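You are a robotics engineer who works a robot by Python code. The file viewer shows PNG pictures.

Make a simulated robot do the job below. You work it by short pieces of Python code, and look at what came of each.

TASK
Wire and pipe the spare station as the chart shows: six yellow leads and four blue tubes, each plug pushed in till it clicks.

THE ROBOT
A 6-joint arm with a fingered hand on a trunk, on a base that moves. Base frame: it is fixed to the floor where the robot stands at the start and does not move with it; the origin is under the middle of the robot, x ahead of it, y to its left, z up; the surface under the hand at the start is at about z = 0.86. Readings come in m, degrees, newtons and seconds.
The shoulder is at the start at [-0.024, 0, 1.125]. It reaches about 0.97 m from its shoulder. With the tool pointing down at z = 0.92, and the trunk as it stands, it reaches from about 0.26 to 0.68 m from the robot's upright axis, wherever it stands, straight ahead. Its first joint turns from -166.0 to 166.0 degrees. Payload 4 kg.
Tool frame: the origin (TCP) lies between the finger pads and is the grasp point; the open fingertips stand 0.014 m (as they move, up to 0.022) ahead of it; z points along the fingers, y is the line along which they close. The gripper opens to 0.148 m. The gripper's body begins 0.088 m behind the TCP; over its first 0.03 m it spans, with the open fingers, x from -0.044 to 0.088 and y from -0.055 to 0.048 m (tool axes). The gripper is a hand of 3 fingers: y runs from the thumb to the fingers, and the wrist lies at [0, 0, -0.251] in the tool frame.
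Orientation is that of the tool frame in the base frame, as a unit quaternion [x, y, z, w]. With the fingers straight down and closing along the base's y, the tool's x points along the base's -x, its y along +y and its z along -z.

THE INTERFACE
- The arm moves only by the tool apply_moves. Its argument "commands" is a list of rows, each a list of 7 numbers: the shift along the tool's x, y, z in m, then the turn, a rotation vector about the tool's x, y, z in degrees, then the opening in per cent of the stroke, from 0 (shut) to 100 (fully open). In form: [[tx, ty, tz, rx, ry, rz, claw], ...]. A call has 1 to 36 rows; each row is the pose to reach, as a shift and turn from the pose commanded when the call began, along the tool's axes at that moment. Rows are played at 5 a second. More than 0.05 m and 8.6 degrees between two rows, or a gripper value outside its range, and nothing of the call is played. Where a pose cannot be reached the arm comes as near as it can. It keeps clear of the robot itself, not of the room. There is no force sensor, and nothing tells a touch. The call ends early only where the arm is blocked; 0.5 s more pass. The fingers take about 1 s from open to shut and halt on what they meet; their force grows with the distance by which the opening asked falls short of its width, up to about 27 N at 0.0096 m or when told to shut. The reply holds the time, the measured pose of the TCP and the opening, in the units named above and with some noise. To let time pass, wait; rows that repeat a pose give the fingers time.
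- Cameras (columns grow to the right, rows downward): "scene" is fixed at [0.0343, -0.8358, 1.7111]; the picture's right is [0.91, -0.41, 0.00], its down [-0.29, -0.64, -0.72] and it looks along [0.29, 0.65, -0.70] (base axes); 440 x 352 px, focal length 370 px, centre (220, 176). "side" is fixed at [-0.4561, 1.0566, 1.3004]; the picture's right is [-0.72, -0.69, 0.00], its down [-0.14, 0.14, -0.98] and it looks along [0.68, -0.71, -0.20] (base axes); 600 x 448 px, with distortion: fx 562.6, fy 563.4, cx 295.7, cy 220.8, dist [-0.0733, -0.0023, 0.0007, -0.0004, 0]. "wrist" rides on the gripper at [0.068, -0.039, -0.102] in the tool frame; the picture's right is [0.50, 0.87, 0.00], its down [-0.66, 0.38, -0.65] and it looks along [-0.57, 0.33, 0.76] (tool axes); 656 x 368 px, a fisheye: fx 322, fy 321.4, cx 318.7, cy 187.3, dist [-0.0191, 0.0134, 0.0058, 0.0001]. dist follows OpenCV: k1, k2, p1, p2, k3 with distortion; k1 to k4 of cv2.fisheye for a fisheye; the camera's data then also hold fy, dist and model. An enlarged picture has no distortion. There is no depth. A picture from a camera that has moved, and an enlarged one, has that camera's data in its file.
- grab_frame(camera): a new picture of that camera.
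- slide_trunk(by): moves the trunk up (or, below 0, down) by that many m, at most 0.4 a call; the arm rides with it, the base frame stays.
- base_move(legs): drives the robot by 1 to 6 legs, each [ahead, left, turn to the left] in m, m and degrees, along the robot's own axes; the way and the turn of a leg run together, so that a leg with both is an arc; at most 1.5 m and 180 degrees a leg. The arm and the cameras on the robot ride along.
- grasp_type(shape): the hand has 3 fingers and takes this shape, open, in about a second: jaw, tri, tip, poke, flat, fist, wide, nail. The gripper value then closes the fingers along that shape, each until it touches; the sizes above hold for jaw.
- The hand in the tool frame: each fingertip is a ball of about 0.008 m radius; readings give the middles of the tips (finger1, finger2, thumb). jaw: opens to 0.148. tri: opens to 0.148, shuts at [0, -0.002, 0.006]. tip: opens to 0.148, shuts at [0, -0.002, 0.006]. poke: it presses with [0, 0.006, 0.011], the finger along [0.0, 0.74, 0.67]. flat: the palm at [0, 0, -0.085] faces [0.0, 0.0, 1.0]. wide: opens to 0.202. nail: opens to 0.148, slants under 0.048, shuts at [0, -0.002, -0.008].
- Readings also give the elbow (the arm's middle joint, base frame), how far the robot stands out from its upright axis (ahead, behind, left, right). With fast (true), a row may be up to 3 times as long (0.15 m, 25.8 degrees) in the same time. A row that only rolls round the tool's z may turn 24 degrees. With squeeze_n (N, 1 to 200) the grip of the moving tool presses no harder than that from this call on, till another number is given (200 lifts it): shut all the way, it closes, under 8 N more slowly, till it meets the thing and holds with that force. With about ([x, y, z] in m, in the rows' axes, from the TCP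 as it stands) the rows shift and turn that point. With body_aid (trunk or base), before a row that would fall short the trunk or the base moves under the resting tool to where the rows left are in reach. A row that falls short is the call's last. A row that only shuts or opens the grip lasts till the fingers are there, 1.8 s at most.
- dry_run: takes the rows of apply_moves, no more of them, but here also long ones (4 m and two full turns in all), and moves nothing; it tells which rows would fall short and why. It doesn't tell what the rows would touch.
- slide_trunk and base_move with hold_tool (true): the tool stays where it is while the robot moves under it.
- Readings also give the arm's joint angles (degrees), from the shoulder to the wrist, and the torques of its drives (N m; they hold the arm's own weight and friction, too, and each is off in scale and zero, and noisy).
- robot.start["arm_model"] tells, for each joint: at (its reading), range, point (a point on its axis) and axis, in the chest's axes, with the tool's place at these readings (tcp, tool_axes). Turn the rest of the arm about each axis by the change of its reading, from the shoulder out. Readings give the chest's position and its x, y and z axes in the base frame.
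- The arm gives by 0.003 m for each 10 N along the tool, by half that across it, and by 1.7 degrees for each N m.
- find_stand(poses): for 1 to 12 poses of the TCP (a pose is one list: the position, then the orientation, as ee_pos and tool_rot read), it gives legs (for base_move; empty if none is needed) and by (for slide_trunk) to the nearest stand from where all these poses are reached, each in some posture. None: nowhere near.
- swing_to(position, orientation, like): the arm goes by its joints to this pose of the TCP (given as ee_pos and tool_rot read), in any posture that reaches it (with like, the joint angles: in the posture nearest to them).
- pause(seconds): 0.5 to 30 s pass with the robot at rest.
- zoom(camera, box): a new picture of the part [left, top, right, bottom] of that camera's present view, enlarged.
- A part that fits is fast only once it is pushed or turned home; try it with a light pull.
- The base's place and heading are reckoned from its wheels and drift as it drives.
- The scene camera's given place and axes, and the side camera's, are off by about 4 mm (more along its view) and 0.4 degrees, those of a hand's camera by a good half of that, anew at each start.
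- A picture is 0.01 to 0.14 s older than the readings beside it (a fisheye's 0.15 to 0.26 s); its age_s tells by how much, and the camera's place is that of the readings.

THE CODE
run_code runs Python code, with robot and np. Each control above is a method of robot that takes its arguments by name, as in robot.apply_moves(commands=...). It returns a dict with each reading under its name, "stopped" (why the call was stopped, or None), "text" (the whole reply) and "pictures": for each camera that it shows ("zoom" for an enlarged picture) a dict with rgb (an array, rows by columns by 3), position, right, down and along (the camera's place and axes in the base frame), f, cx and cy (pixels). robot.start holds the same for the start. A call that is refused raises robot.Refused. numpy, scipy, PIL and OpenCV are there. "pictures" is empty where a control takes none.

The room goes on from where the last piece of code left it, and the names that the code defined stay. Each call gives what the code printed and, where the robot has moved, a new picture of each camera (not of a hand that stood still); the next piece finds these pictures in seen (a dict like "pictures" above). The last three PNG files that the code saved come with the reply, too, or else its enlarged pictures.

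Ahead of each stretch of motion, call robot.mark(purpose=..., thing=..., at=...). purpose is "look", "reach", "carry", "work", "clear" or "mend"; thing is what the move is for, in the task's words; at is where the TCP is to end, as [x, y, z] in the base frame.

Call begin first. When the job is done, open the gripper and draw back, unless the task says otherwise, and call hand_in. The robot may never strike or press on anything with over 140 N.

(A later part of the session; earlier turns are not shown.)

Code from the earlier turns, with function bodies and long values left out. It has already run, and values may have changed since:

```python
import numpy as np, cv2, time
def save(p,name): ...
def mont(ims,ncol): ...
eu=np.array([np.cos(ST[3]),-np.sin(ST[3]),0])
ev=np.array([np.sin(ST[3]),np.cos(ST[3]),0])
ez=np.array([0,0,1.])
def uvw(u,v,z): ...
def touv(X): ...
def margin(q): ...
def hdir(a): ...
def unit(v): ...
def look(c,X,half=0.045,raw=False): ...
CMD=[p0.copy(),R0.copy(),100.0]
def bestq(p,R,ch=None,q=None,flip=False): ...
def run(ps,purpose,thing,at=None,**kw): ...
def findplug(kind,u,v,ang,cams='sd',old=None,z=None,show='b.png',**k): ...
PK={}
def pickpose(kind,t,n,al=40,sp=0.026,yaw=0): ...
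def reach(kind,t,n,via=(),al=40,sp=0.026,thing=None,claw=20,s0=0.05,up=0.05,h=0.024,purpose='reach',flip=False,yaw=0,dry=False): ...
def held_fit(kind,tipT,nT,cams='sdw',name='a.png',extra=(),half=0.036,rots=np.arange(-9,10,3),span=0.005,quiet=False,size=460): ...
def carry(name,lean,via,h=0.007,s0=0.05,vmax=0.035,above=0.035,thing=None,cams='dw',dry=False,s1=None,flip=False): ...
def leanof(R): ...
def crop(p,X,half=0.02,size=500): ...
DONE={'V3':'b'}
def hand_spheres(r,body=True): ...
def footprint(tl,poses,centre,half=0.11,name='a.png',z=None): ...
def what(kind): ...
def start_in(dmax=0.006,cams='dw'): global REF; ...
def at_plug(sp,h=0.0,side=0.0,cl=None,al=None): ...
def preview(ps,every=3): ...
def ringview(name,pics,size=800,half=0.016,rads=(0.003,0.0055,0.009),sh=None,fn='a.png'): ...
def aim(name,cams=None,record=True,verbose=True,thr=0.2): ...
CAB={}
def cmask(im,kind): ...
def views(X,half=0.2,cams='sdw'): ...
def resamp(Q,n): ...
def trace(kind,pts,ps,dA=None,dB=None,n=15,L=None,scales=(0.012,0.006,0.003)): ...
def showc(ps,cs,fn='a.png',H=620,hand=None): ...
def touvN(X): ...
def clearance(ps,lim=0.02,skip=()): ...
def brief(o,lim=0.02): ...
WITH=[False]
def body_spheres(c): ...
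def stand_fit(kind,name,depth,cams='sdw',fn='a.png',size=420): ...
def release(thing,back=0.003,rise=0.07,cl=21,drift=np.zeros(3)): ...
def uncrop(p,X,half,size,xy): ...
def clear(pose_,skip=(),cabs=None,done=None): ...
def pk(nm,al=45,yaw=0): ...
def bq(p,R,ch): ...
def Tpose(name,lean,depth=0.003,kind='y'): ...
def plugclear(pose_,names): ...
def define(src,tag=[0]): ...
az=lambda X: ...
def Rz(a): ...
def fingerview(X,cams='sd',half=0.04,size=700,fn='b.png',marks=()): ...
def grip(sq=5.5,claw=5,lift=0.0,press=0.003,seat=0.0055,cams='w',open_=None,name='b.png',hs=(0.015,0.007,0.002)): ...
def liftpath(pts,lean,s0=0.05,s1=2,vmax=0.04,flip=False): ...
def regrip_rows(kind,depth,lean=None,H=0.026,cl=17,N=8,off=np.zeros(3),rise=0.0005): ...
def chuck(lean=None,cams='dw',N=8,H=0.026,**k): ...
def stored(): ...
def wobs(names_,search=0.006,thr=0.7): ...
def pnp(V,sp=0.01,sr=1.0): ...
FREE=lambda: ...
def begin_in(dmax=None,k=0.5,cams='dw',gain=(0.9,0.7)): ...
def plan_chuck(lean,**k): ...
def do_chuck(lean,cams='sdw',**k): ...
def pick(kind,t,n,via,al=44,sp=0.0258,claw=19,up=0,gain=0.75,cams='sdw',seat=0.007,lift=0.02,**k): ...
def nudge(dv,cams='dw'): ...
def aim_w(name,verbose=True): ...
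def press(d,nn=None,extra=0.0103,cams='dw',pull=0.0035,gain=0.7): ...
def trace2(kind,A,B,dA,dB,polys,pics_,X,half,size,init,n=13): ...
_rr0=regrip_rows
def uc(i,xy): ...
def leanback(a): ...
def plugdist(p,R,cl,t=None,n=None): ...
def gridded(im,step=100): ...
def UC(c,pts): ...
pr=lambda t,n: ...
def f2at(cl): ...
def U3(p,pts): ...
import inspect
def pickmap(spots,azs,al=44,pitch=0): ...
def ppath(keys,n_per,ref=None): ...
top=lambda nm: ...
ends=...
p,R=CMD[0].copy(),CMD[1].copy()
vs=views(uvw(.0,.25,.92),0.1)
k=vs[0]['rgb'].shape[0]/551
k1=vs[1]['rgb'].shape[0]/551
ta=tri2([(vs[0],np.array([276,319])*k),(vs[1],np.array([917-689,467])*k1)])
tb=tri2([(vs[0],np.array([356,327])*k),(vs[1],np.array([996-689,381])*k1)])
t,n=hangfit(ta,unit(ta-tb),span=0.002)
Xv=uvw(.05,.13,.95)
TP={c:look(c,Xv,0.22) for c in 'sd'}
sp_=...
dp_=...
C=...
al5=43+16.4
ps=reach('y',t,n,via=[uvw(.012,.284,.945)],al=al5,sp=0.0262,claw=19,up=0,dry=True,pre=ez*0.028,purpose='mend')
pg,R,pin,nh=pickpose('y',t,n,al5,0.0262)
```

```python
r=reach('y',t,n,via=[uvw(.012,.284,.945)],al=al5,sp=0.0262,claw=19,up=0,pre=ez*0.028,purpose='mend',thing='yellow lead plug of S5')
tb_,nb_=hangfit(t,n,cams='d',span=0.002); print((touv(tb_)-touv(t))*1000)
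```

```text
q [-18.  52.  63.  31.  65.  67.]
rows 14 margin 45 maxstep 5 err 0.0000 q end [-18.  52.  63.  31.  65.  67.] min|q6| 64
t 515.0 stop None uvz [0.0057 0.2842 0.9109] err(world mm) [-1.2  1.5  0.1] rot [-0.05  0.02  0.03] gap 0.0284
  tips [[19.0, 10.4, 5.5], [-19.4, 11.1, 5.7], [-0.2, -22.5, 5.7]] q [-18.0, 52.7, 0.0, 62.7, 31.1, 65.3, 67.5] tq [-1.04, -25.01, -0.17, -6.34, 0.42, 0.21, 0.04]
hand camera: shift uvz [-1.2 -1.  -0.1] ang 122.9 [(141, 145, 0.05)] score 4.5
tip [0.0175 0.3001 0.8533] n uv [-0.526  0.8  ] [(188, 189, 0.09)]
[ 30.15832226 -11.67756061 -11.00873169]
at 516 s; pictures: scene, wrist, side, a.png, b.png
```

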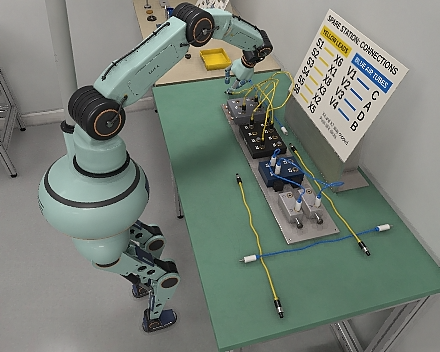

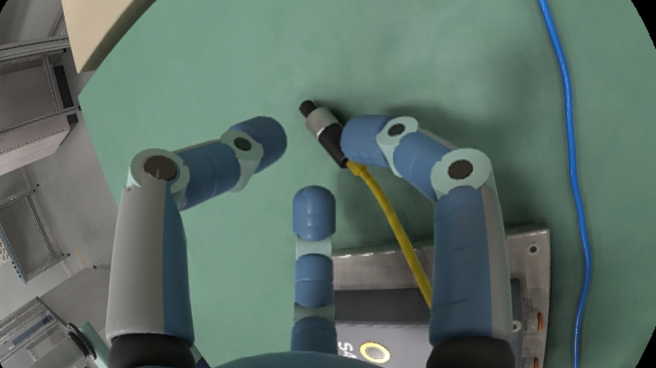

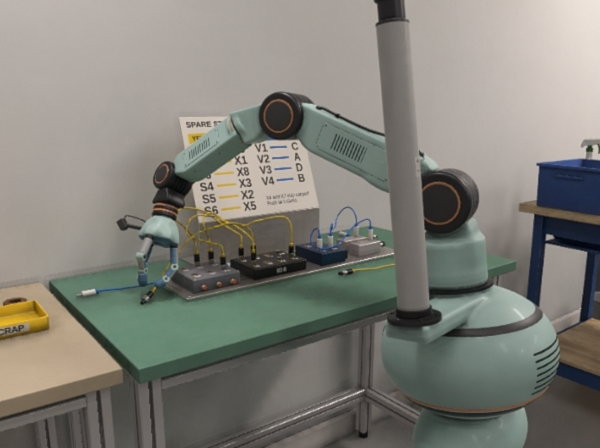

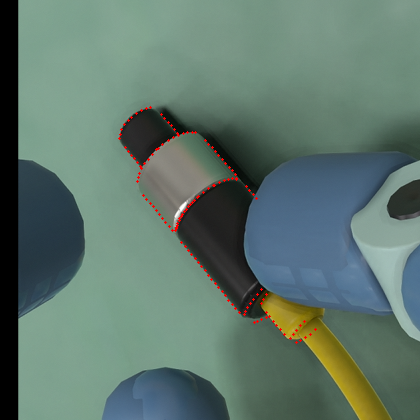

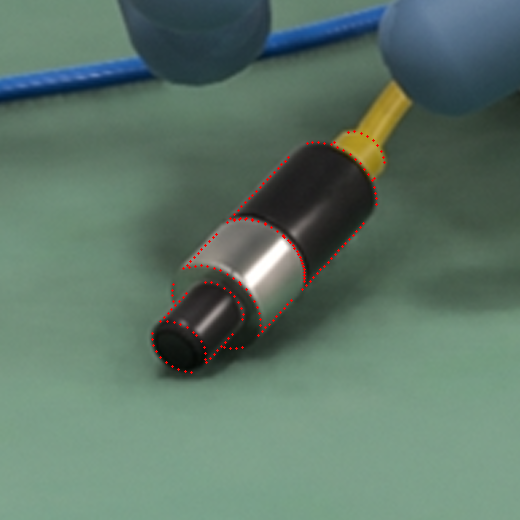

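```python
t2=t+(PK['t2']-t)*0.75; n2=unit(n+(PK['n2']-n)*0.75); pg,R,pin,nh=pickpose('y',t2,n2,al5,0.0262); pf=pg-ez*0.0047
ps=[(pf+ez*h,R,19) for h in (0.019,0.010,0.004,0.0008,0.0)]+[(pf,R,5),(pf,R,5)]
r=run(ps,'mend','yellow lead plug of S5',squeeze_n=5.5)
tT,nT=R.T@(t2-pf),R.T@n2; held_fit('y',tT,nT,cams='dw',name='b.png',size=600); WITH[0]=True
```

```text
rows 7 margin 52 maxstep 2 err 0.0000 q end [-18.  54.  64.  32.  62.  67.] min|q6| 62
t 518.1 stop None uvz [0.0032 0.2865 0.8828] err(world mm) [-0.7  1.   0.8] rot [ 0.01 -0.06  0.18] gap 0.017
  tips [[13.1, 7.7, 5.8], [-12.7, 6.1, 5.2], [-0.2, -12.0, 4.1]] q [-18.1, 54.6, 0.0, 63.7, 32.1, 62.2, 66.5] tq [-1.35, -24.36, 0.07, -6.43, 0.51, 0.28, 0.0]
tip [  0.3 -18.5  31.3] alpha 40.7 side -0.3 tilt 71.3 sp 26.5 off [ 0.5 -2.8 -2.4] [(139, 142, 0.09), (118, 129, 0.06)] score [4.1, 4.2] shifts [[0.5, -0.1, -0.4], [0.0, 0.0, 0.0]]
at 518 s; pictures: scene, wrist, side, b.png
```

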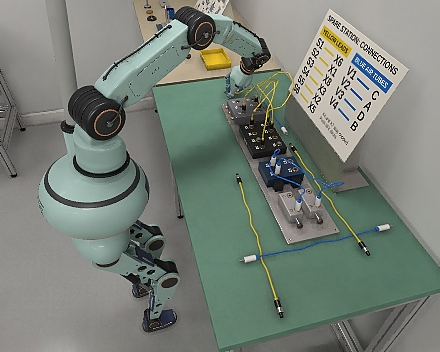

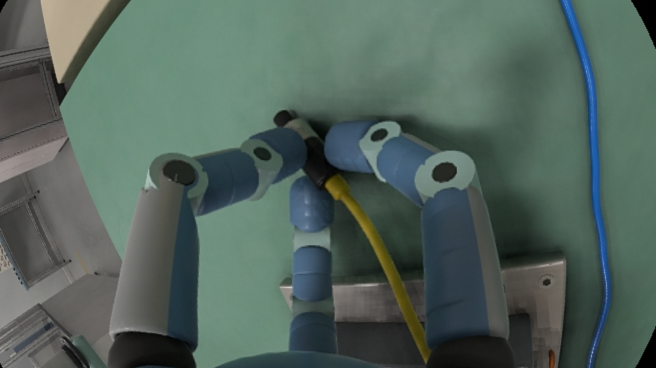

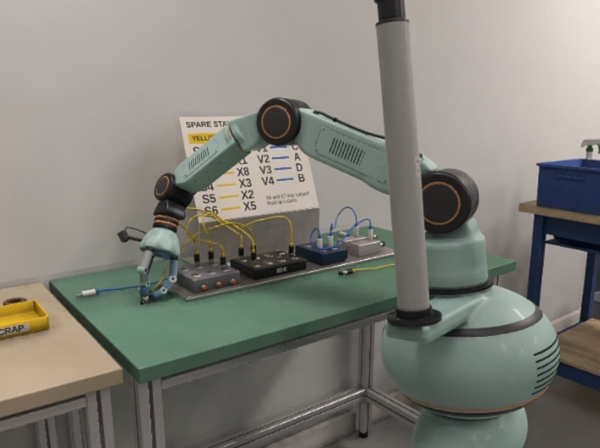

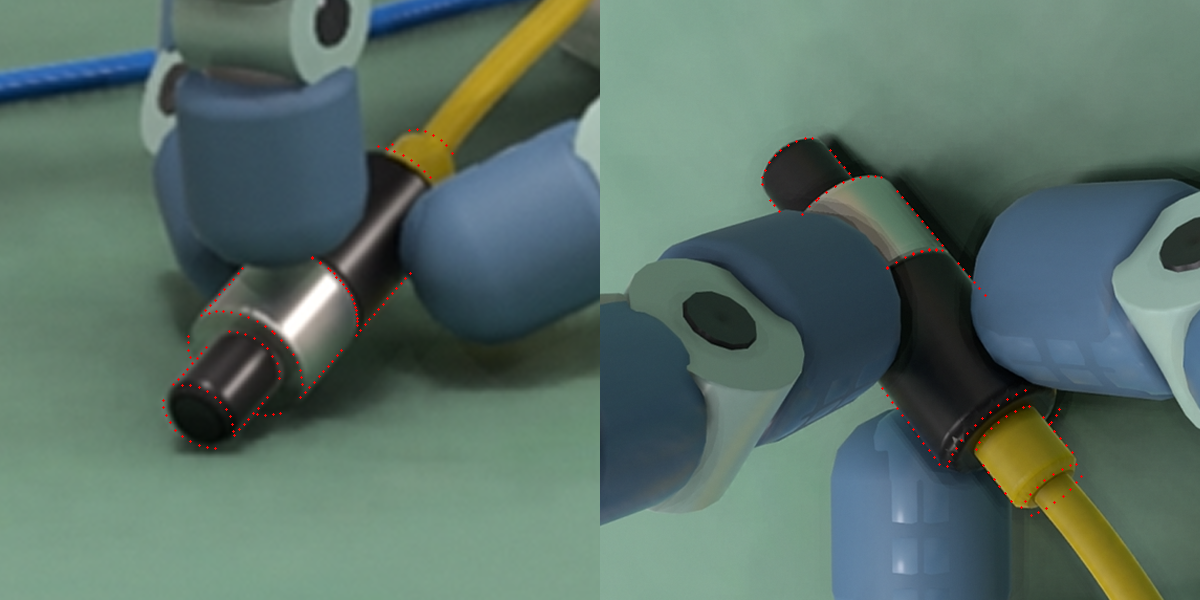

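```python
own5=CAB.pop('S5')
via=[uvw(.014,.268,.91),uvw(.006,.225,.975)]
ps=carry('S5',135,via,s0=0.08,above=0.022,dry=True); clearance(ps); preview(ps)
```

```text
q [-35.  36.  98. -58.  56. 130.]
rows 14 margin 35 maxstep 10 err 0.0000 q end [-35.  36.  98. -58.  56. 130.] min|q6| 56
clear mm(row): S 6(13) table 9(0) cX5 12(12) pS6 15(13)
0 tip [-0.013  0.31   0.88 ] nose az 124 pitch -19 hand lean 304/30 low 0.880 cam [0.076 0.308 1.014]
3 tip [-0.015  0.283  0.915] nose az 132 pitch -37 hand lean 342/15 low 0.923 cam [0.066 0.332 1.045]
6 tip [-0.016  0.244  0.933] nose az 143 pitch -56 hand lean 74/14 low 0.949 cam [0.039 0.337 1.052]
9 tip [-0.008  0.188  0.932] nose az 156 pitch -76 hand lean 117/29 low 0.947 cam [0.004 0.31  1.037]
12 tip [0.    0.131 0.921] nose az 138 pitch -90 hand lean 136/41 low 0.934 cam [-0.027  0.26   1.014]
13 tip [0.    0.13  0.912] nose az 138 pitch -90 hand lean 136/41 low 0.924 cam [-0.027  0.259  1.004]
at 518 s; pictures: none, as the robot has not moved
```

```python
r=carry('S5',135,via,s0=0.08,above=0.022,cams='sdw')
vs=views(uvw(.03,.12,.98),0.15,'sd'); showc(vs,[],'b.png')
```

```text
q [-35.  36.  98. -58.  56. 130.]
rows 14 margin 35 maxstep 10 err 0.0000 q end [-35.  36.  98. -58.  56. 130.] min|q6| 56
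t 521.4 stop None uvz [-0.0055  0.1345  0.9468] err(world mm) [-0.5  0.5 -0.6] rot [ 0.23 -0.07 -0.15] gap 0.0156
  tips [[13.2, 5.3, 5.1], [-13.0, 5.8, 5.3], [-0.7, -11.0, 4.4]] q [-35.0, 35.9, 0.0, 97.8, -58.0, 56.3, 129.9] tq [-1.78, -20.76, 0.31, -5.45, -0.39, 0.42, 0.09]
tip [ -0.3 -15.7  34.2] alpha 34.1 side -1.0 tilt 6.5 sp 26.6 off [ 0.4 -3.1 -2.1] [(126, 131, 0.01), (113, 121, 0.09), (105, 127, 0.09)] score [3.1, 3.9, 3.3] shifts [[1.1, -0.2, -0.2], [-0.1, 0.3, 0.7], [0.0, -0.0, 0.0]]
[('s', 0.65, [-0.2, 0.1, 0.1], [3.0, -3.7, 6.2]), ('d', 0.82, [0.1, 0.0, 0.1], [1.5, -3.1, 7.2]), ('w', 0.97, [-1.1, 0.1, -0.2], [2.9, -3.5, 6.7])]
tip - socket (u,v,z mm) [ 3.44 -3.5   6.54] sd [0.1  0.12 0.1 ]
at 522 s; pictures: scene, wrist, side, a.png, b.png
```

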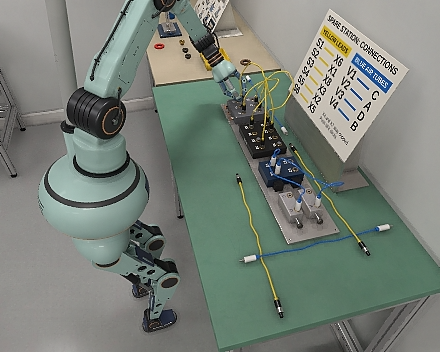

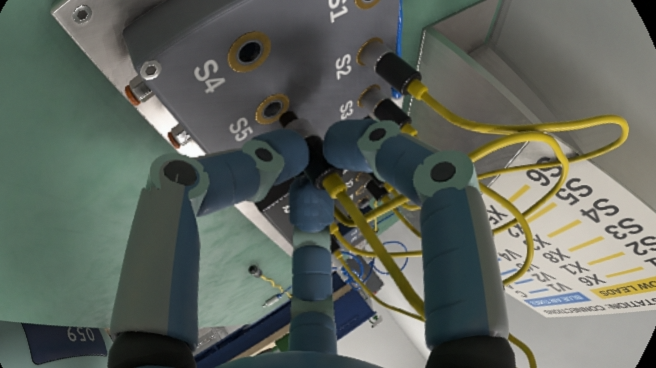

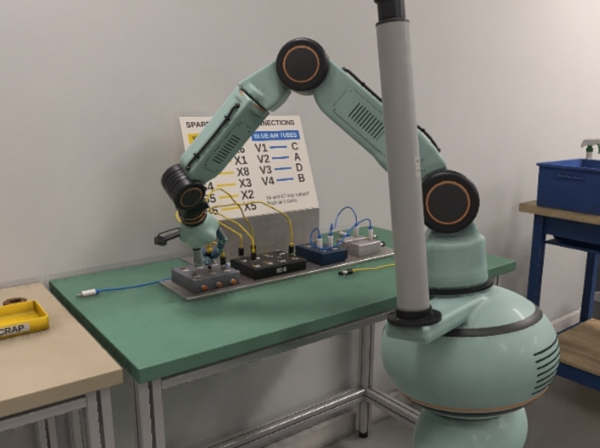

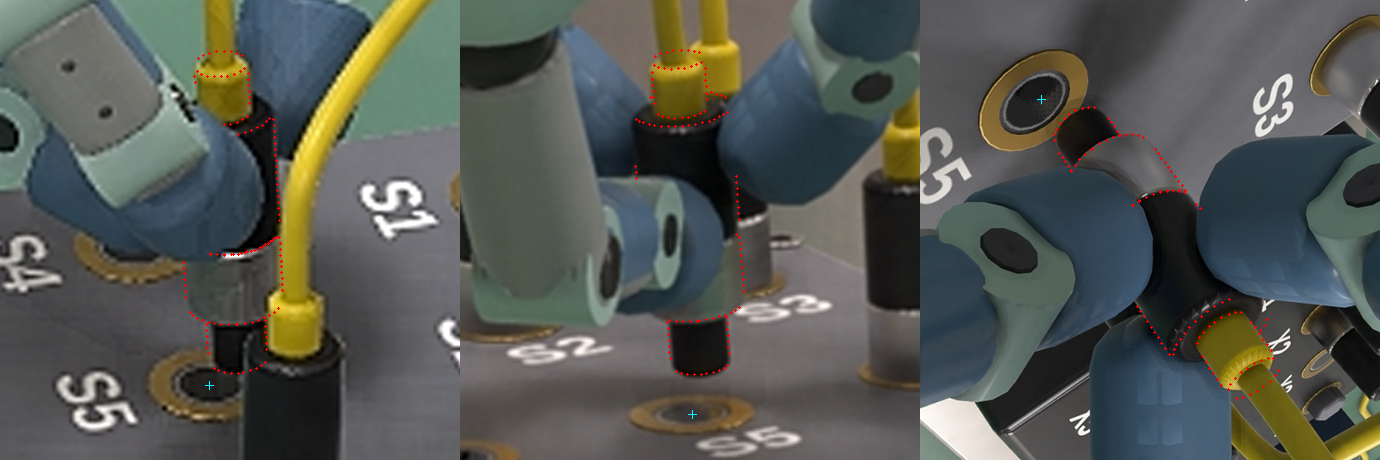

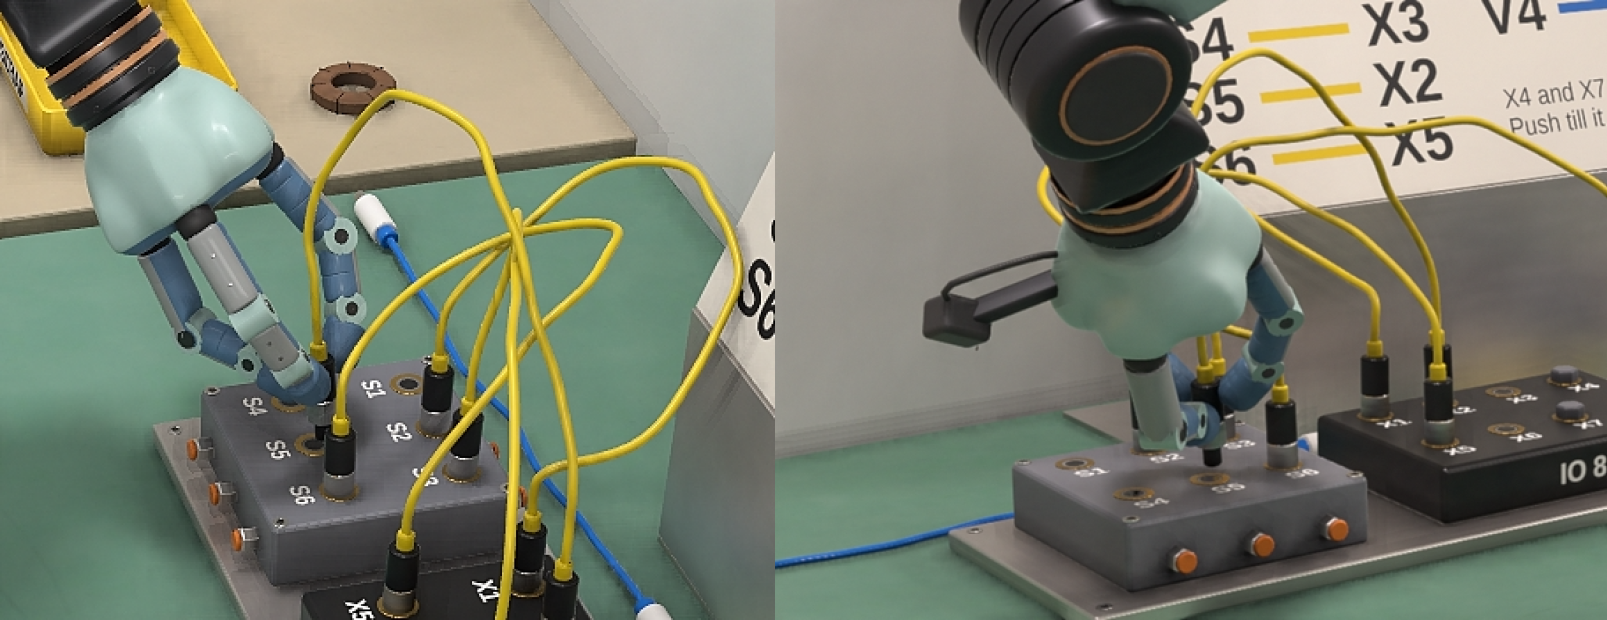

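```python
define('''
def square(h=0.0035,cams='sdw',k=0.9):
    name=HELD['name']; HELD['nw']=unit(HELD['nw']*k-ez*(1-k)); lineup(); a=at_depth(-h); m=((CMD[0]+a[0])/2+(a[0]-CMD[0])*0.2,slerpR(CMD[1],a[1],0.7),CMD[2])
    r=run([m,a,a],'carry',what(HELD['kind'])+' to '+name); sync(0.25,0.25)
    held_fit(HELD['kind'],HELD['tip'],HELD['n'],cams=cams,extra=[P[name]],rots=(-3,0,3),span=0.004); HELD['e']=aim(name)
''')
square()
```

```text
rows 3 margin 46 maxstep 4 err 0.0000 q end [-33.  34.  98. -52.  52. 124.] min|q6| 52
t 522.8 stop None uvz [-0.0054  0.1353  0.9455] err(world mm) [0.7 0.4 0.4] rot [-0.24 -0.23 -0.17] gap 0.0156
  tips [[13.2, 5.3, 5.1], [-13.0, 5.8, 5.3], [-0.7, -11.0, 4.4]] q [-33.1, 34.2, 0.0, 97.9, -52.7, 52.4, 124.7] tq [-1.53, -20.6, 0.17, -5.71, -0.39, 0.43, 0.09]
tip [ -0.1 -15.1  34.3] alpha 32.7 side -0.9 tilt 2.3 sp 26.3 off [ 0.5 -3.4 -2.2] [(117, 120, 0.01), (118, 121, 0.1), (107, 128, 0.1)] score [3.4, 3.4, 3.5] shifts [[1.5, -0.8, -0.4], [0.7, -0.6, -0.2], [0.0, 0.0, 0.0]]
[('s', 0.59, [-0.2, 0.1, 0.0], [1.6, -0.7, 3.6]), ('d', 0.81, [0.0, 0.0, 0.1], [0.6, -0.4, 3.7]), ('w', 0.83, [-1.3, 0.2, -0.3], [1.2, 0.0, 4.3])]
tip - socket (u,v,z mm) [ 1.36 -0.61  3.58] sd [0.13 0.16 0.13]
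at 523 s; pictures: scene, wrist, side, a.png
```

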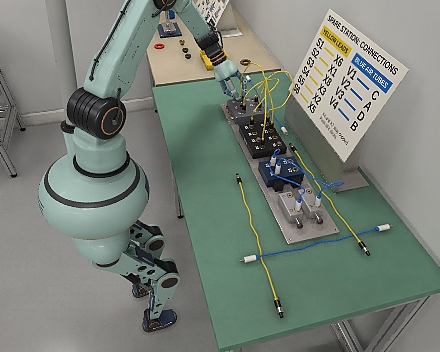

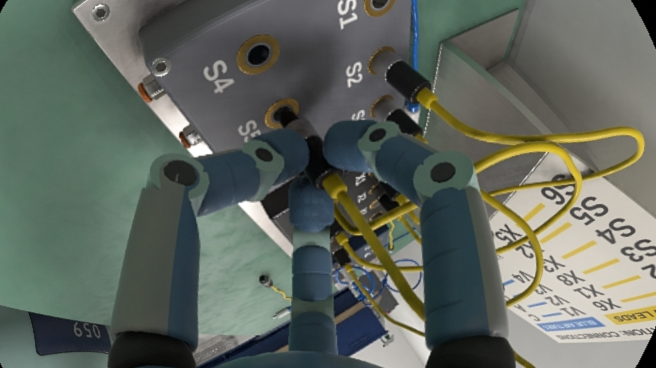

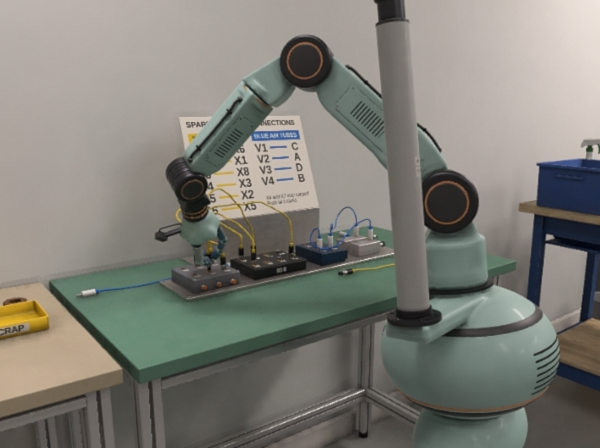

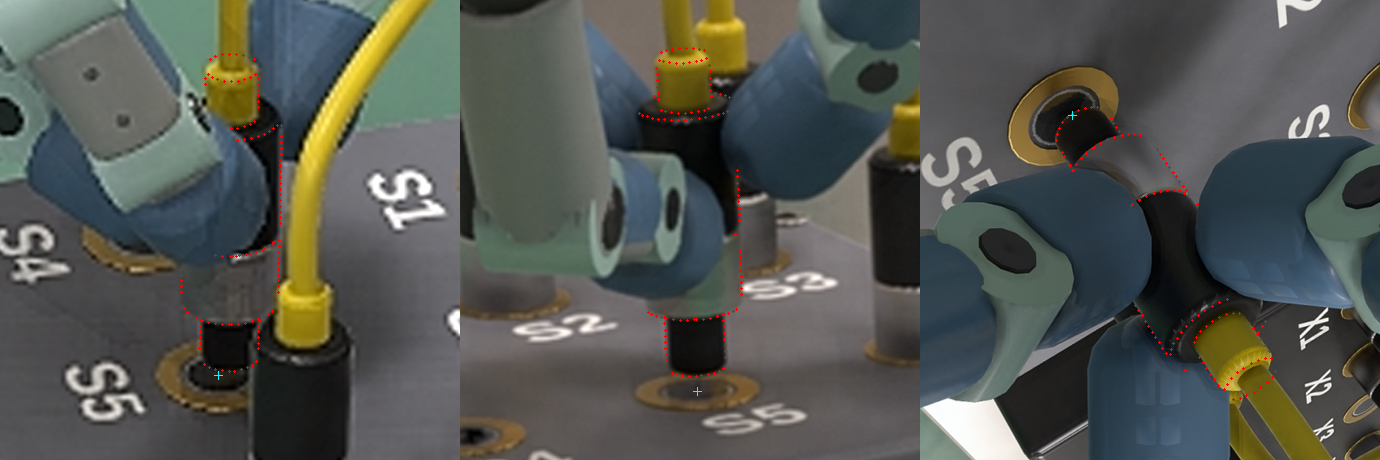

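```python
d,nn=begin_in(dmax=0.0063,cams='sdw',k=0.7,gain=(0.92,0.92))
```

```text
rows 7 margin 48 maxstep 2 err 0.0000 q end [-32.  34.  98. -51.  51. 124.] min|q6| 51
t 524.4 stop None uvz [-0.0056  0.1353  0.9367] err(world mm) [0.9 0.4 1.2] rot [ 0.09 -0.18 -0.09] gap 0.0155
  tips [[12.5, 7.2, 4.2], [-13.1, 7.2, 5.0], [-0.7, -11.0, 4.4]] q [-32.4, 34.6, 0.0, 98.1, -51.5, 50.7, 123.9] tq [-1.11, -17.78, 0.42, -4.2, -0.13, -0.05, 0.11]
force [-1.1  0.4  5.9]
tip [ -0.1 -14.7  33.4] alpha 35.2 side -0.9 tilt 1.9 sp 25.5 off [ 0.4 -2.3 -1.6] [(116, 120, 0.01), (116, 122, 0.1), (103, 127, 0.1)] score [2.9, 3.2, 3.8] shifts [[1.4, -0.2, 0.4], [0.5, -0.0, 1.5], [0.0, 0.0, 0.0]]
[('s', 0.56, [-0.2, 0.1, -0.1], [0.4, 1.0, -4.0]), ('d', 0.69, [0.0, 0.0, 0.0], [-0.8, 1.2, -3.0]), ('w', 0.55, [-1.4, 1.3, -1.5], [0.1, 0.0, -3.0])]
tip - socket (u,v,z mm) [-0.01  0.55 -3.39] sd [0.24 0.2  0.16]
depth 3.57 top leans (u,v deg) [ 0.9 -0.6] [(111, 117, 0.02), (103, 105, 0.09), (98, 119, 0.1)] [[-0.0, 0.0, -0.0], [0.0, 0.0, 0.0], [-1.0, 1.4, -0.5]]
at 524 s; pictures: scene, wrist, side, a.png
```

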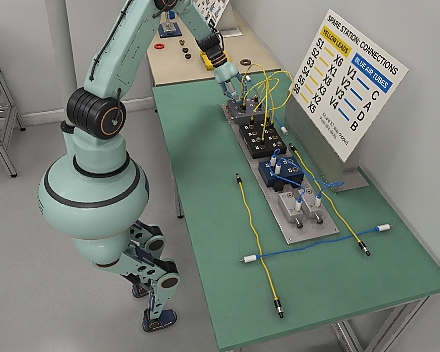

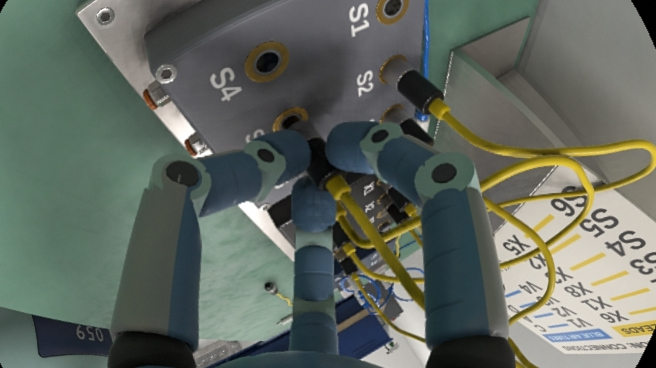

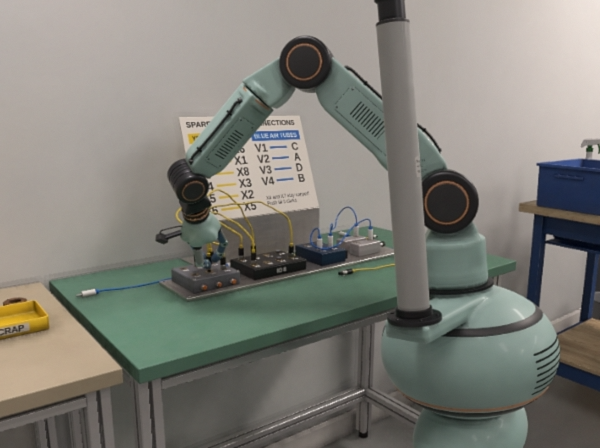

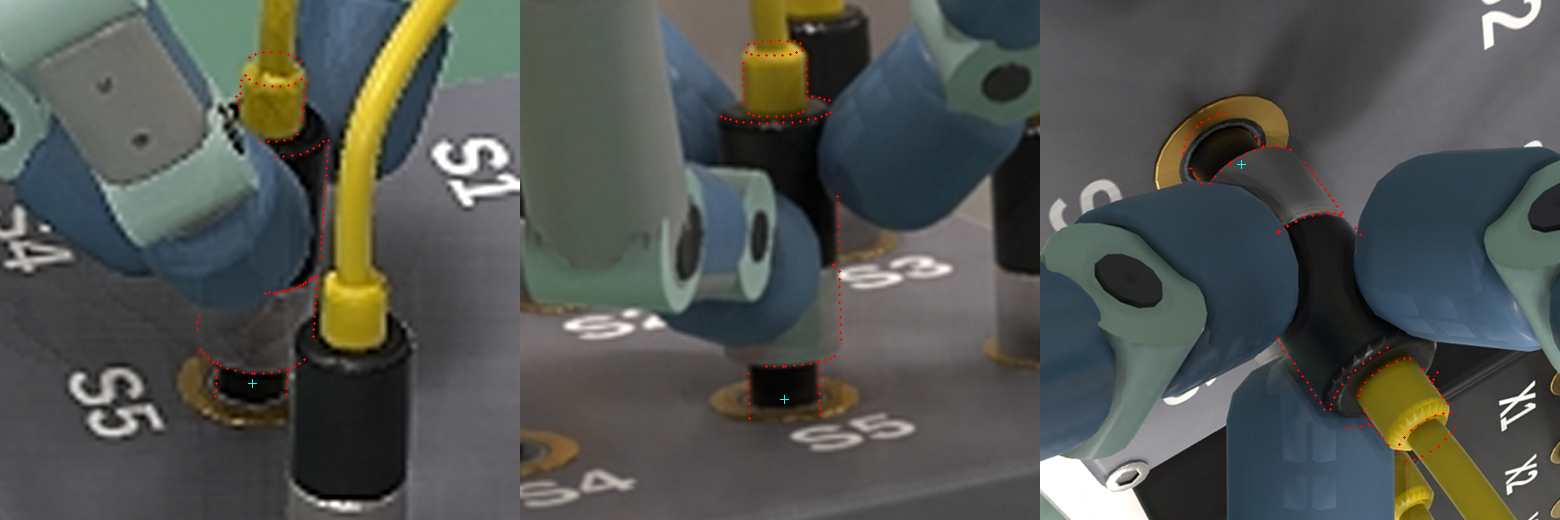

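```python
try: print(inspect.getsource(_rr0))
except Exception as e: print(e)
ps=stand_up(120,H=0.0235,dry=True)
vs=views(uvw(.03,.12,.98),0.15,'sd'); showc(vs,[CAB['X5']],'b.png')
```

```text
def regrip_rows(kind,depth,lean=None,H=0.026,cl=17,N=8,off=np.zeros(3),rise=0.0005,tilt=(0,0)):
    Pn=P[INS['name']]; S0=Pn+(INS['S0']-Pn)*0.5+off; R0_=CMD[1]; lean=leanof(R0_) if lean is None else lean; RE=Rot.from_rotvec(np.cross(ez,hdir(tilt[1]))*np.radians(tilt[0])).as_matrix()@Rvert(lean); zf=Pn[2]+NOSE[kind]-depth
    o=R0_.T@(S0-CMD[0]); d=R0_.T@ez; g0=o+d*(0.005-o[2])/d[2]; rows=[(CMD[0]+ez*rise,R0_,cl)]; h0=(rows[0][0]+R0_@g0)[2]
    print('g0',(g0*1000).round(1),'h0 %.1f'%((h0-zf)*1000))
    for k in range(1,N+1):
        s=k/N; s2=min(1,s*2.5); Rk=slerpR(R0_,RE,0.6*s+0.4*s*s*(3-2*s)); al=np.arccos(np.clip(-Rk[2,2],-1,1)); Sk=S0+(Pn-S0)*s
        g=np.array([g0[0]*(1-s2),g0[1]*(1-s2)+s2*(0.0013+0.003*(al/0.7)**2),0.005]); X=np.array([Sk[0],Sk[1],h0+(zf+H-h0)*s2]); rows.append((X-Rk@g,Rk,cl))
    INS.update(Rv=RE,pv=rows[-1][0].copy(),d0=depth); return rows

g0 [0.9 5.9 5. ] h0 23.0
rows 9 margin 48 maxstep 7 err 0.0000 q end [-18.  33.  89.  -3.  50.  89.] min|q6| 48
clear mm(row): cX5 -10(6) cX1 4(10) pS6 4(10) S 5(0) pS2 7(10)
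at 524 s; pictures: b.png
```

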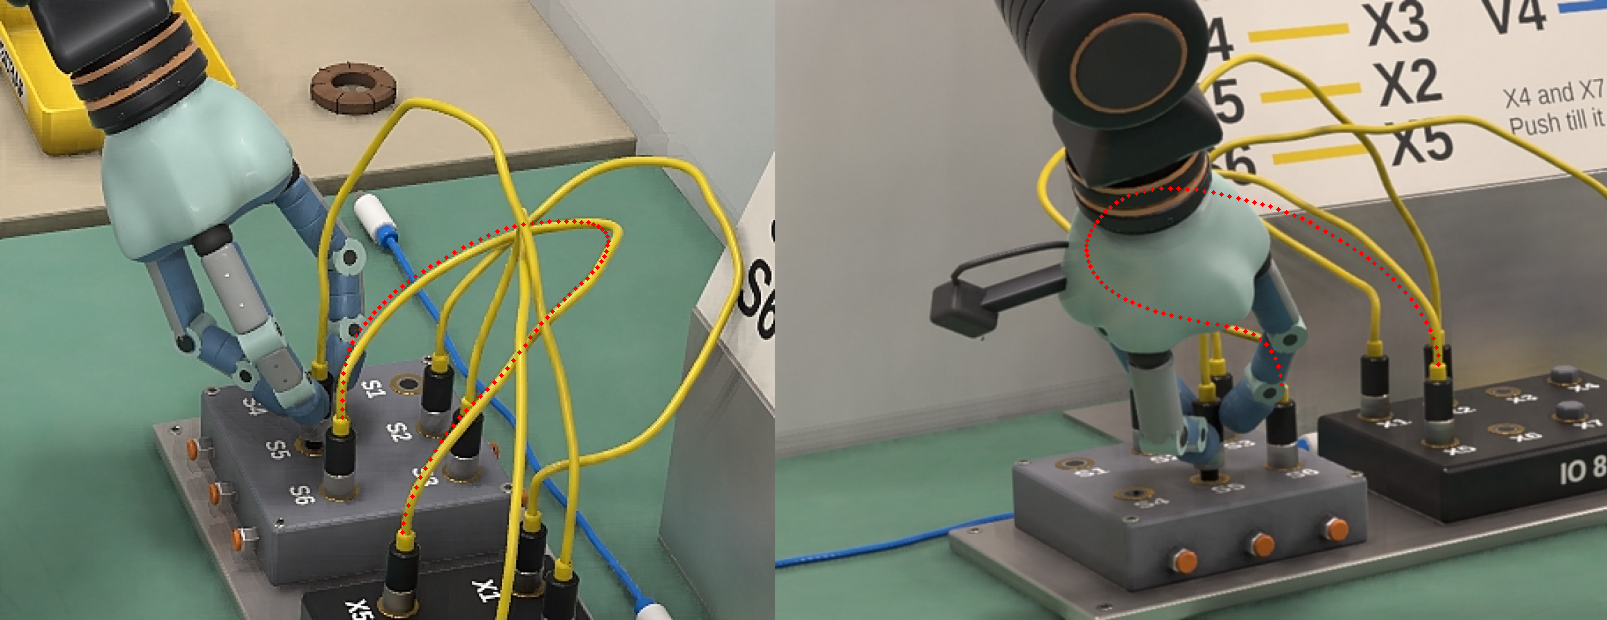

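```python
d,nn=stand_up(123,H=0.0238)
vs=views(uvw(.03,.12,.98),0.15,'sd'); showc(vs,[],'b.png')
```

```text
g0 [0.9 5.9 5. ] h0 23.0
rows 9 margin 48 maxstep 7 err 0.0000 q end [-18.  33.  89.  -3.  50.  86.] min|q6| 47
t 527.1 stop None uvz [-0.0015  0.1309  0.94  ] err(world mm) [-0.8 -0.1 -1. ] rot [ 0.    0.   -0.01] gap 0.0185
  tips [[11.2, 6.9, 5.6], [-13.1, 7.2, 5.0], [0.3, -15.7, 4.6]] q [-17.6, 33.6, 0.0, 89.0, -3.0, 50.3, 85.5] tq [-1.19, -19.28, -0.42, -5.8, 0.16, 0.0, 0.02]
depth 3.87 top leans (u,v deg) [1.3 1.5] [(67, 68, 0.03), (138, 144, 0.03), (105, 129, 0.14)] [[0.0, -0.0, -0.0], [0.0, 0.0, 0.0], [-2.2, 0.6, -0.4]]
axis in hand [1.3 1.1]
at 527 s; pictures: scene, wrist, side, a.png, b.png
```

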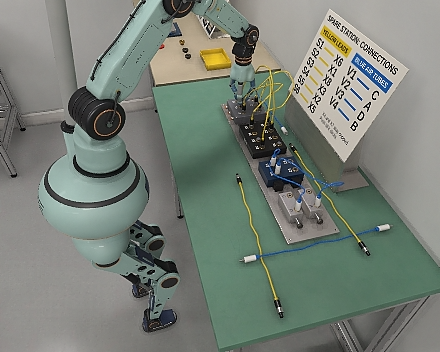

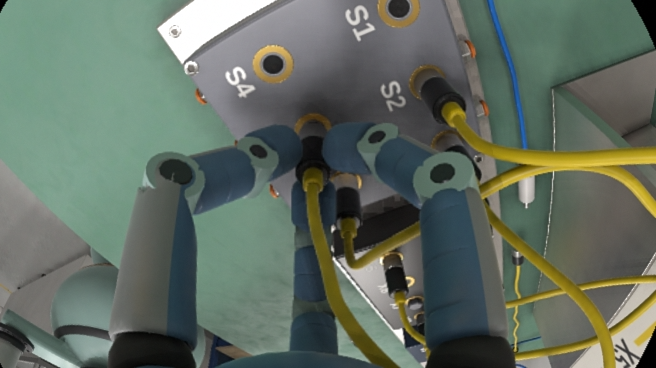

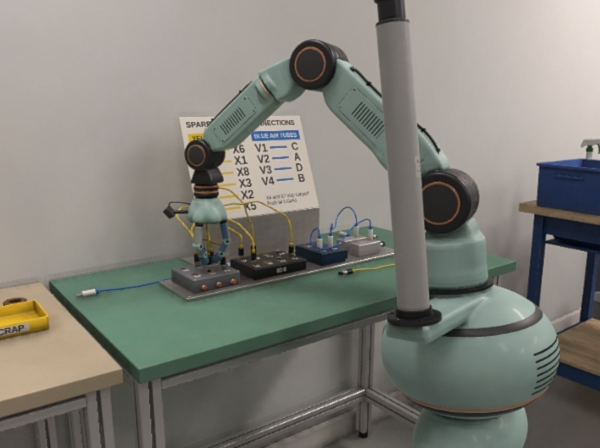

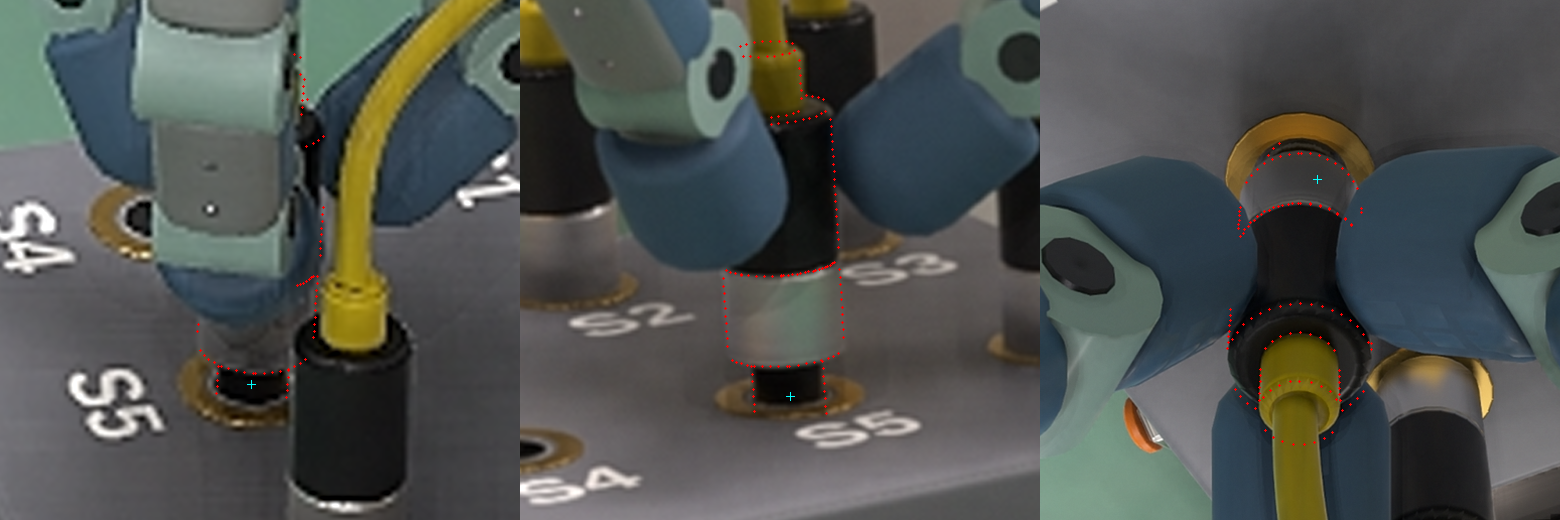

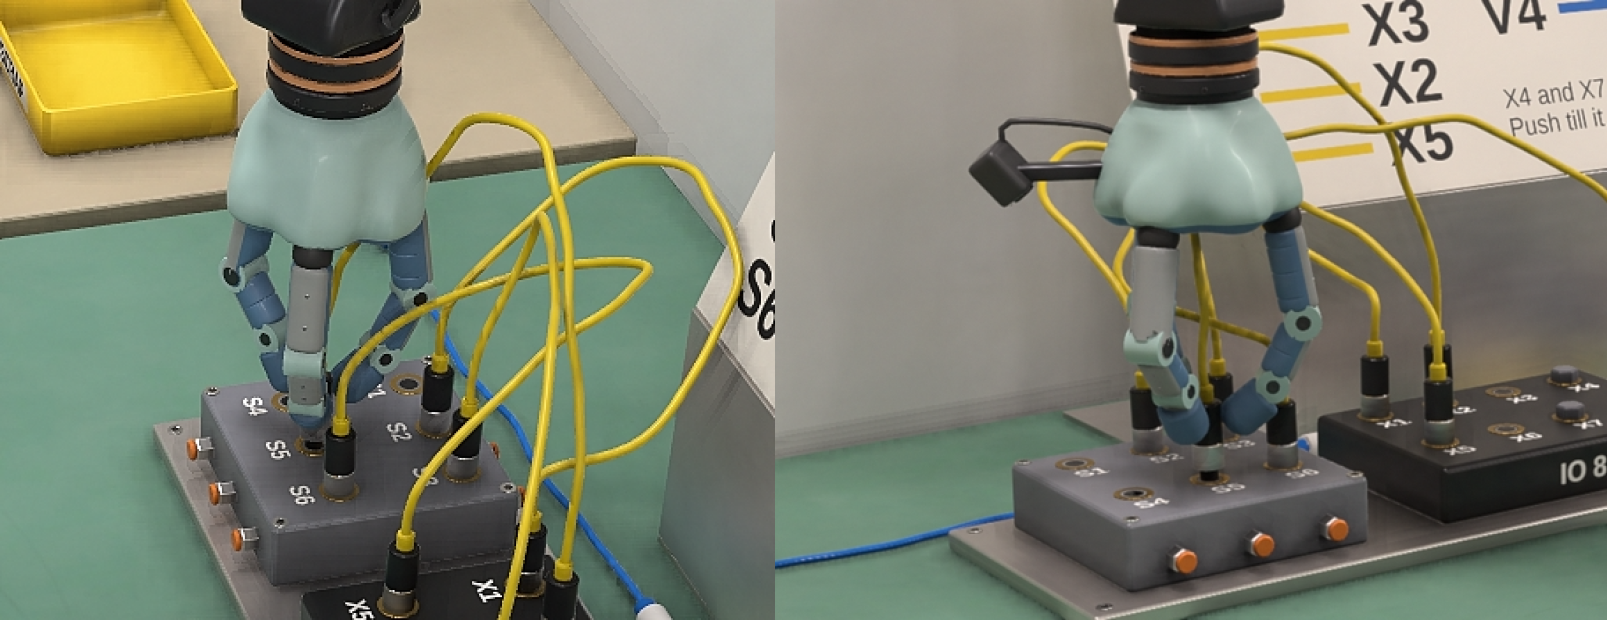

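```python
d,nn=shut(fn='b.png')
if np.degrees(np.arccos(-nn[2]))<5 and d>0.002: print(press(d,nn,cams='sdw',gain=0.75))
```

```text
t 527.9 stop None uvz [2.000e-04 1.317e-01 9.397e-01] err(world mm) [ 1.   0.4 -1.3] rot [ 0.    0.   -0.01] gap 0.0168
  tips [[9.9, 6.3, 4.0], [-11.1, 5.8, 4.1], [0.7, -11.8, 4.1]] q [-17.6, 33.7, 0.0, 89.0, -3.0, 50.2, 85.5] tq [-1.27, -21.38, -0.01, -7.26, 0.08, 0.08, 0.1]
depth 3.94 top leans (u,v deg) [1.6 1. ] [(65, 69, 0.04), (121, 128, 0.08), (85, 93, 0.13)] [[0.0, -0.0, 0.0], [0.0, 0.0, -0.0], [-2.3, 0.6, -0.3]]
t 529.4 stop None uvz [-6.000e-04  1.306e-01  9.323e-01] err(world mm) [ 0.7 -0.2  7.6] rot [ 0.14 -0.09  0.21] gap 0.0171
  tips [[9.9, 6.3, 2.6], [-10.5, 7.4, 4.7], [0.7, -11.8, 4.1]] q [-17.6, 34.4, 0.0, 89.3, -3.1, 49.0, 85.6] tq [-0.95, -10.52, 0.19, -1.12, 0.16, -0.29, -0.01]
push force [-0.9 -0.4 16.7] hand moved 7.4
depth 10.17 top leans (u,v deg) [0.  1.7] [(34, 34, 0.04), (88, 103, 0.08), (93, 98, 0.15)] [[-0.0, 0.0, -0.0], [0.0, -0.0, 0.0], [-0.6, 1.4, -2.2]]
t 530.9 stop None uvz [-0.0011  0.1307  0.934 ] err(world mm) [ 0.2 -0.1 -1.3] rot [-0.02  0.11  0.1 ] gap 0.0163
  tips [[9.9, 6.0, 4.1], [-10.5, 7.4, 4.7], [0.7, -11.8, 4.1]] q [-17.6, 34.0, 0.0, 89.5, -3.0, 49.4, 85.6] tq [-2.05, -24.77, 0.11, -7.9, 0.15, 0.14, 0.12]
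pull force [ 0.8 -0.2 -9.4]
depth 10.18 top leans (u,v deg) [0.3 0.7] [(37, 40, 0.02), (105, 117, 0.08), (86, 99, 0.08)] [[0.0, -0.0, -0.0], [0.0, 0.0, 0.0], [-2.6, -0.0, 0.2]]
(np.float64(0.01016856219491502), np.float64(0.010184804375251377))
at 531 s; pictures: scene, wrist, side, b.png, a.png
```

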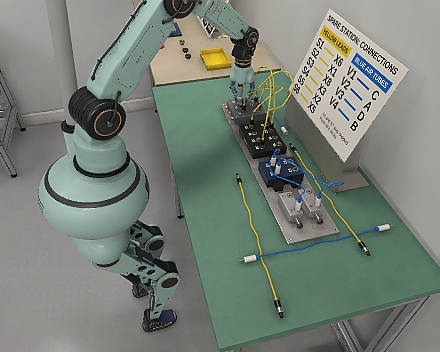

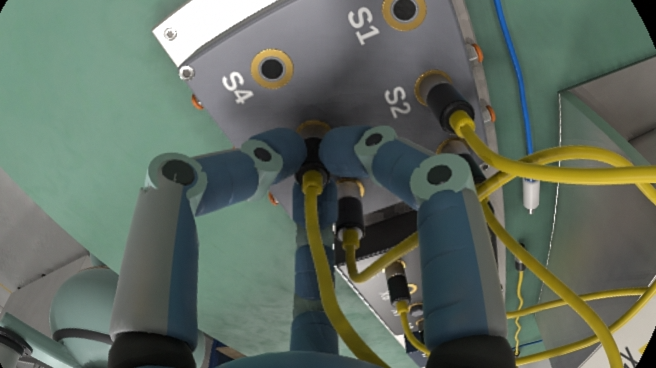

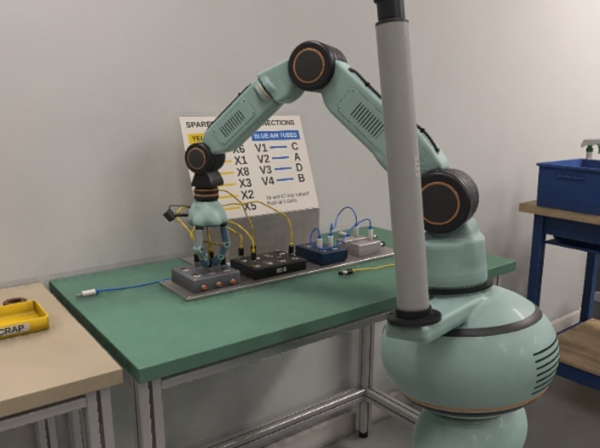

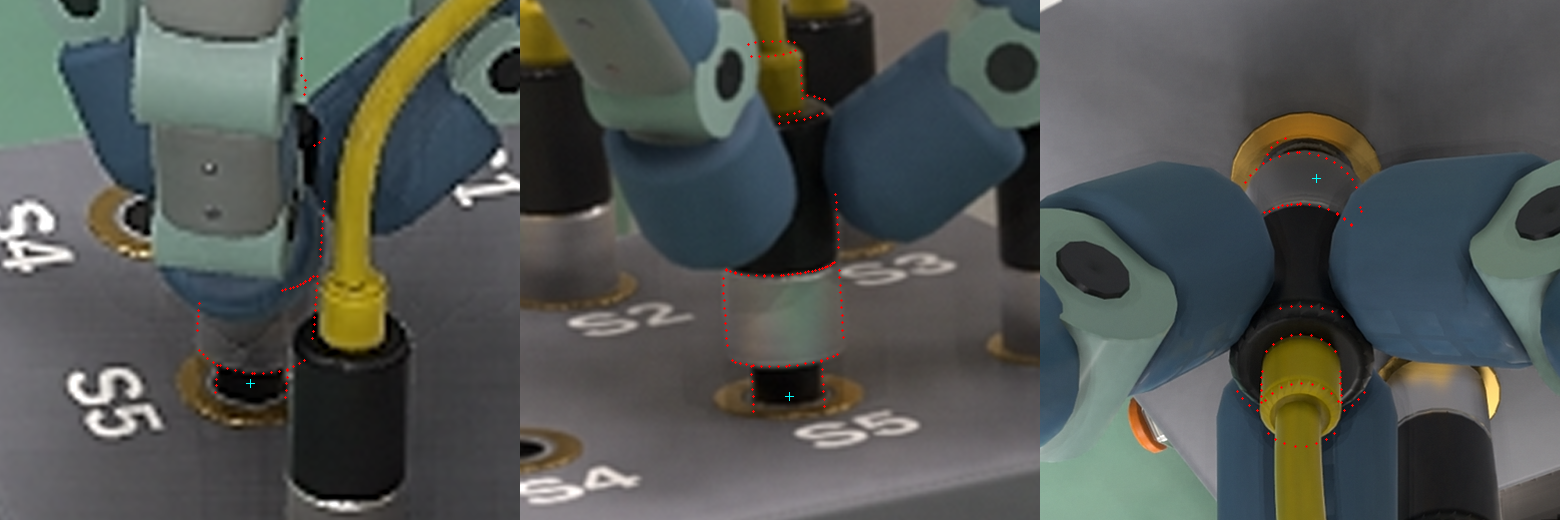

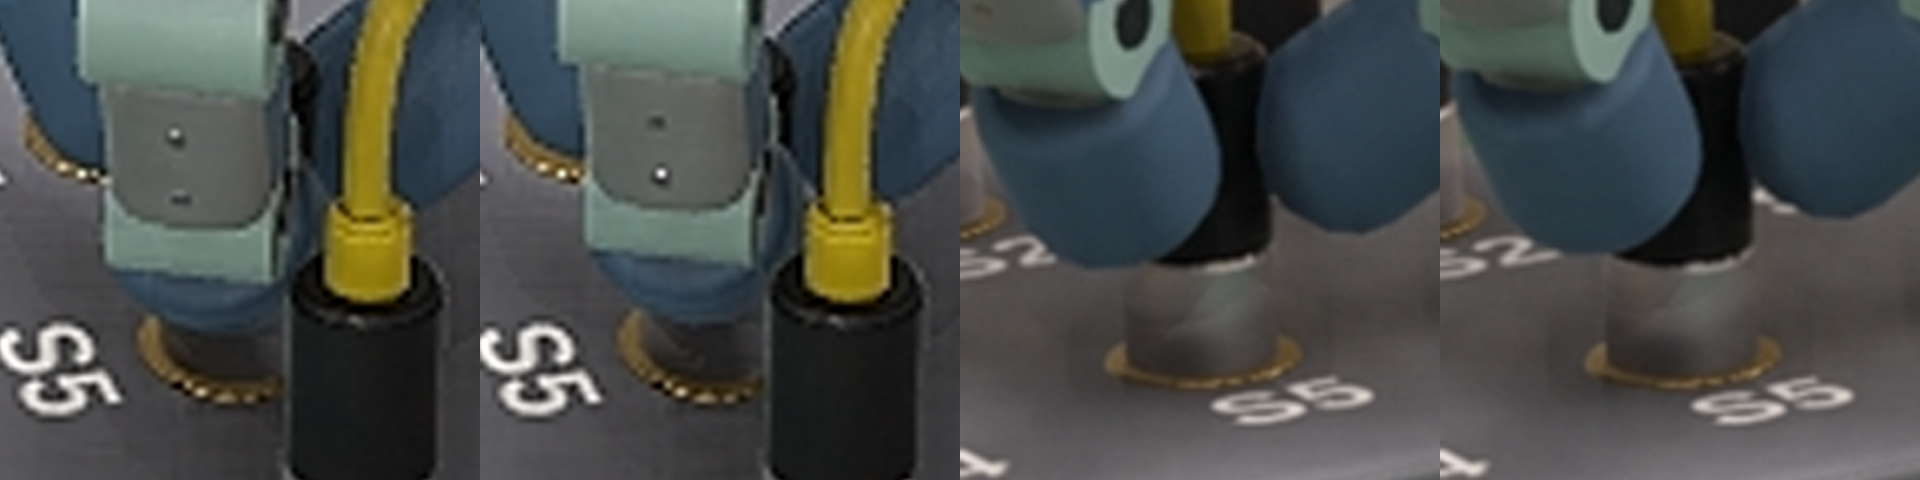

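```python
DONE['S5']='y'; WITH[0]=False
tB,nB,_=findplug('b',.119,.42,90,cams='sd')
Xv=uvw(.08,.16,.97); TP={c:look(c,Xv,0.26) for c in 'sd'}
save(mont([gridded(crop(TP[c],Xv,0.26,950)) for c in 'sd'],2),'a.png')
for al in (44,47):
    pg,R,pin,nh=pickpose('b',tB,nB,al,0.0262); q=bestq(pg,R); print(al,None if q is None else (q.round(0),margin(q)),brief(clear((pg,R,19)),0.04))
```

```text
tip uv [0.1241 0.4135 0.8673] ang 82.0 pitch 0.3 [(12, 162, 0.11), (107, 175, 0.13)] score 0.6
44 (array([-19.,  64.,  52.,  56.,  42.,  86.]), np.float64(50.25191584640436)) table -2 cX1 10 cX5 14
47 (array([-19.,  64.,  50.,  50.,  43.,  93.]), np.float64(47.91420252938201)) table -2 cX1 22 cX5 27
at 531 s; pictures: b.png, a.png
```

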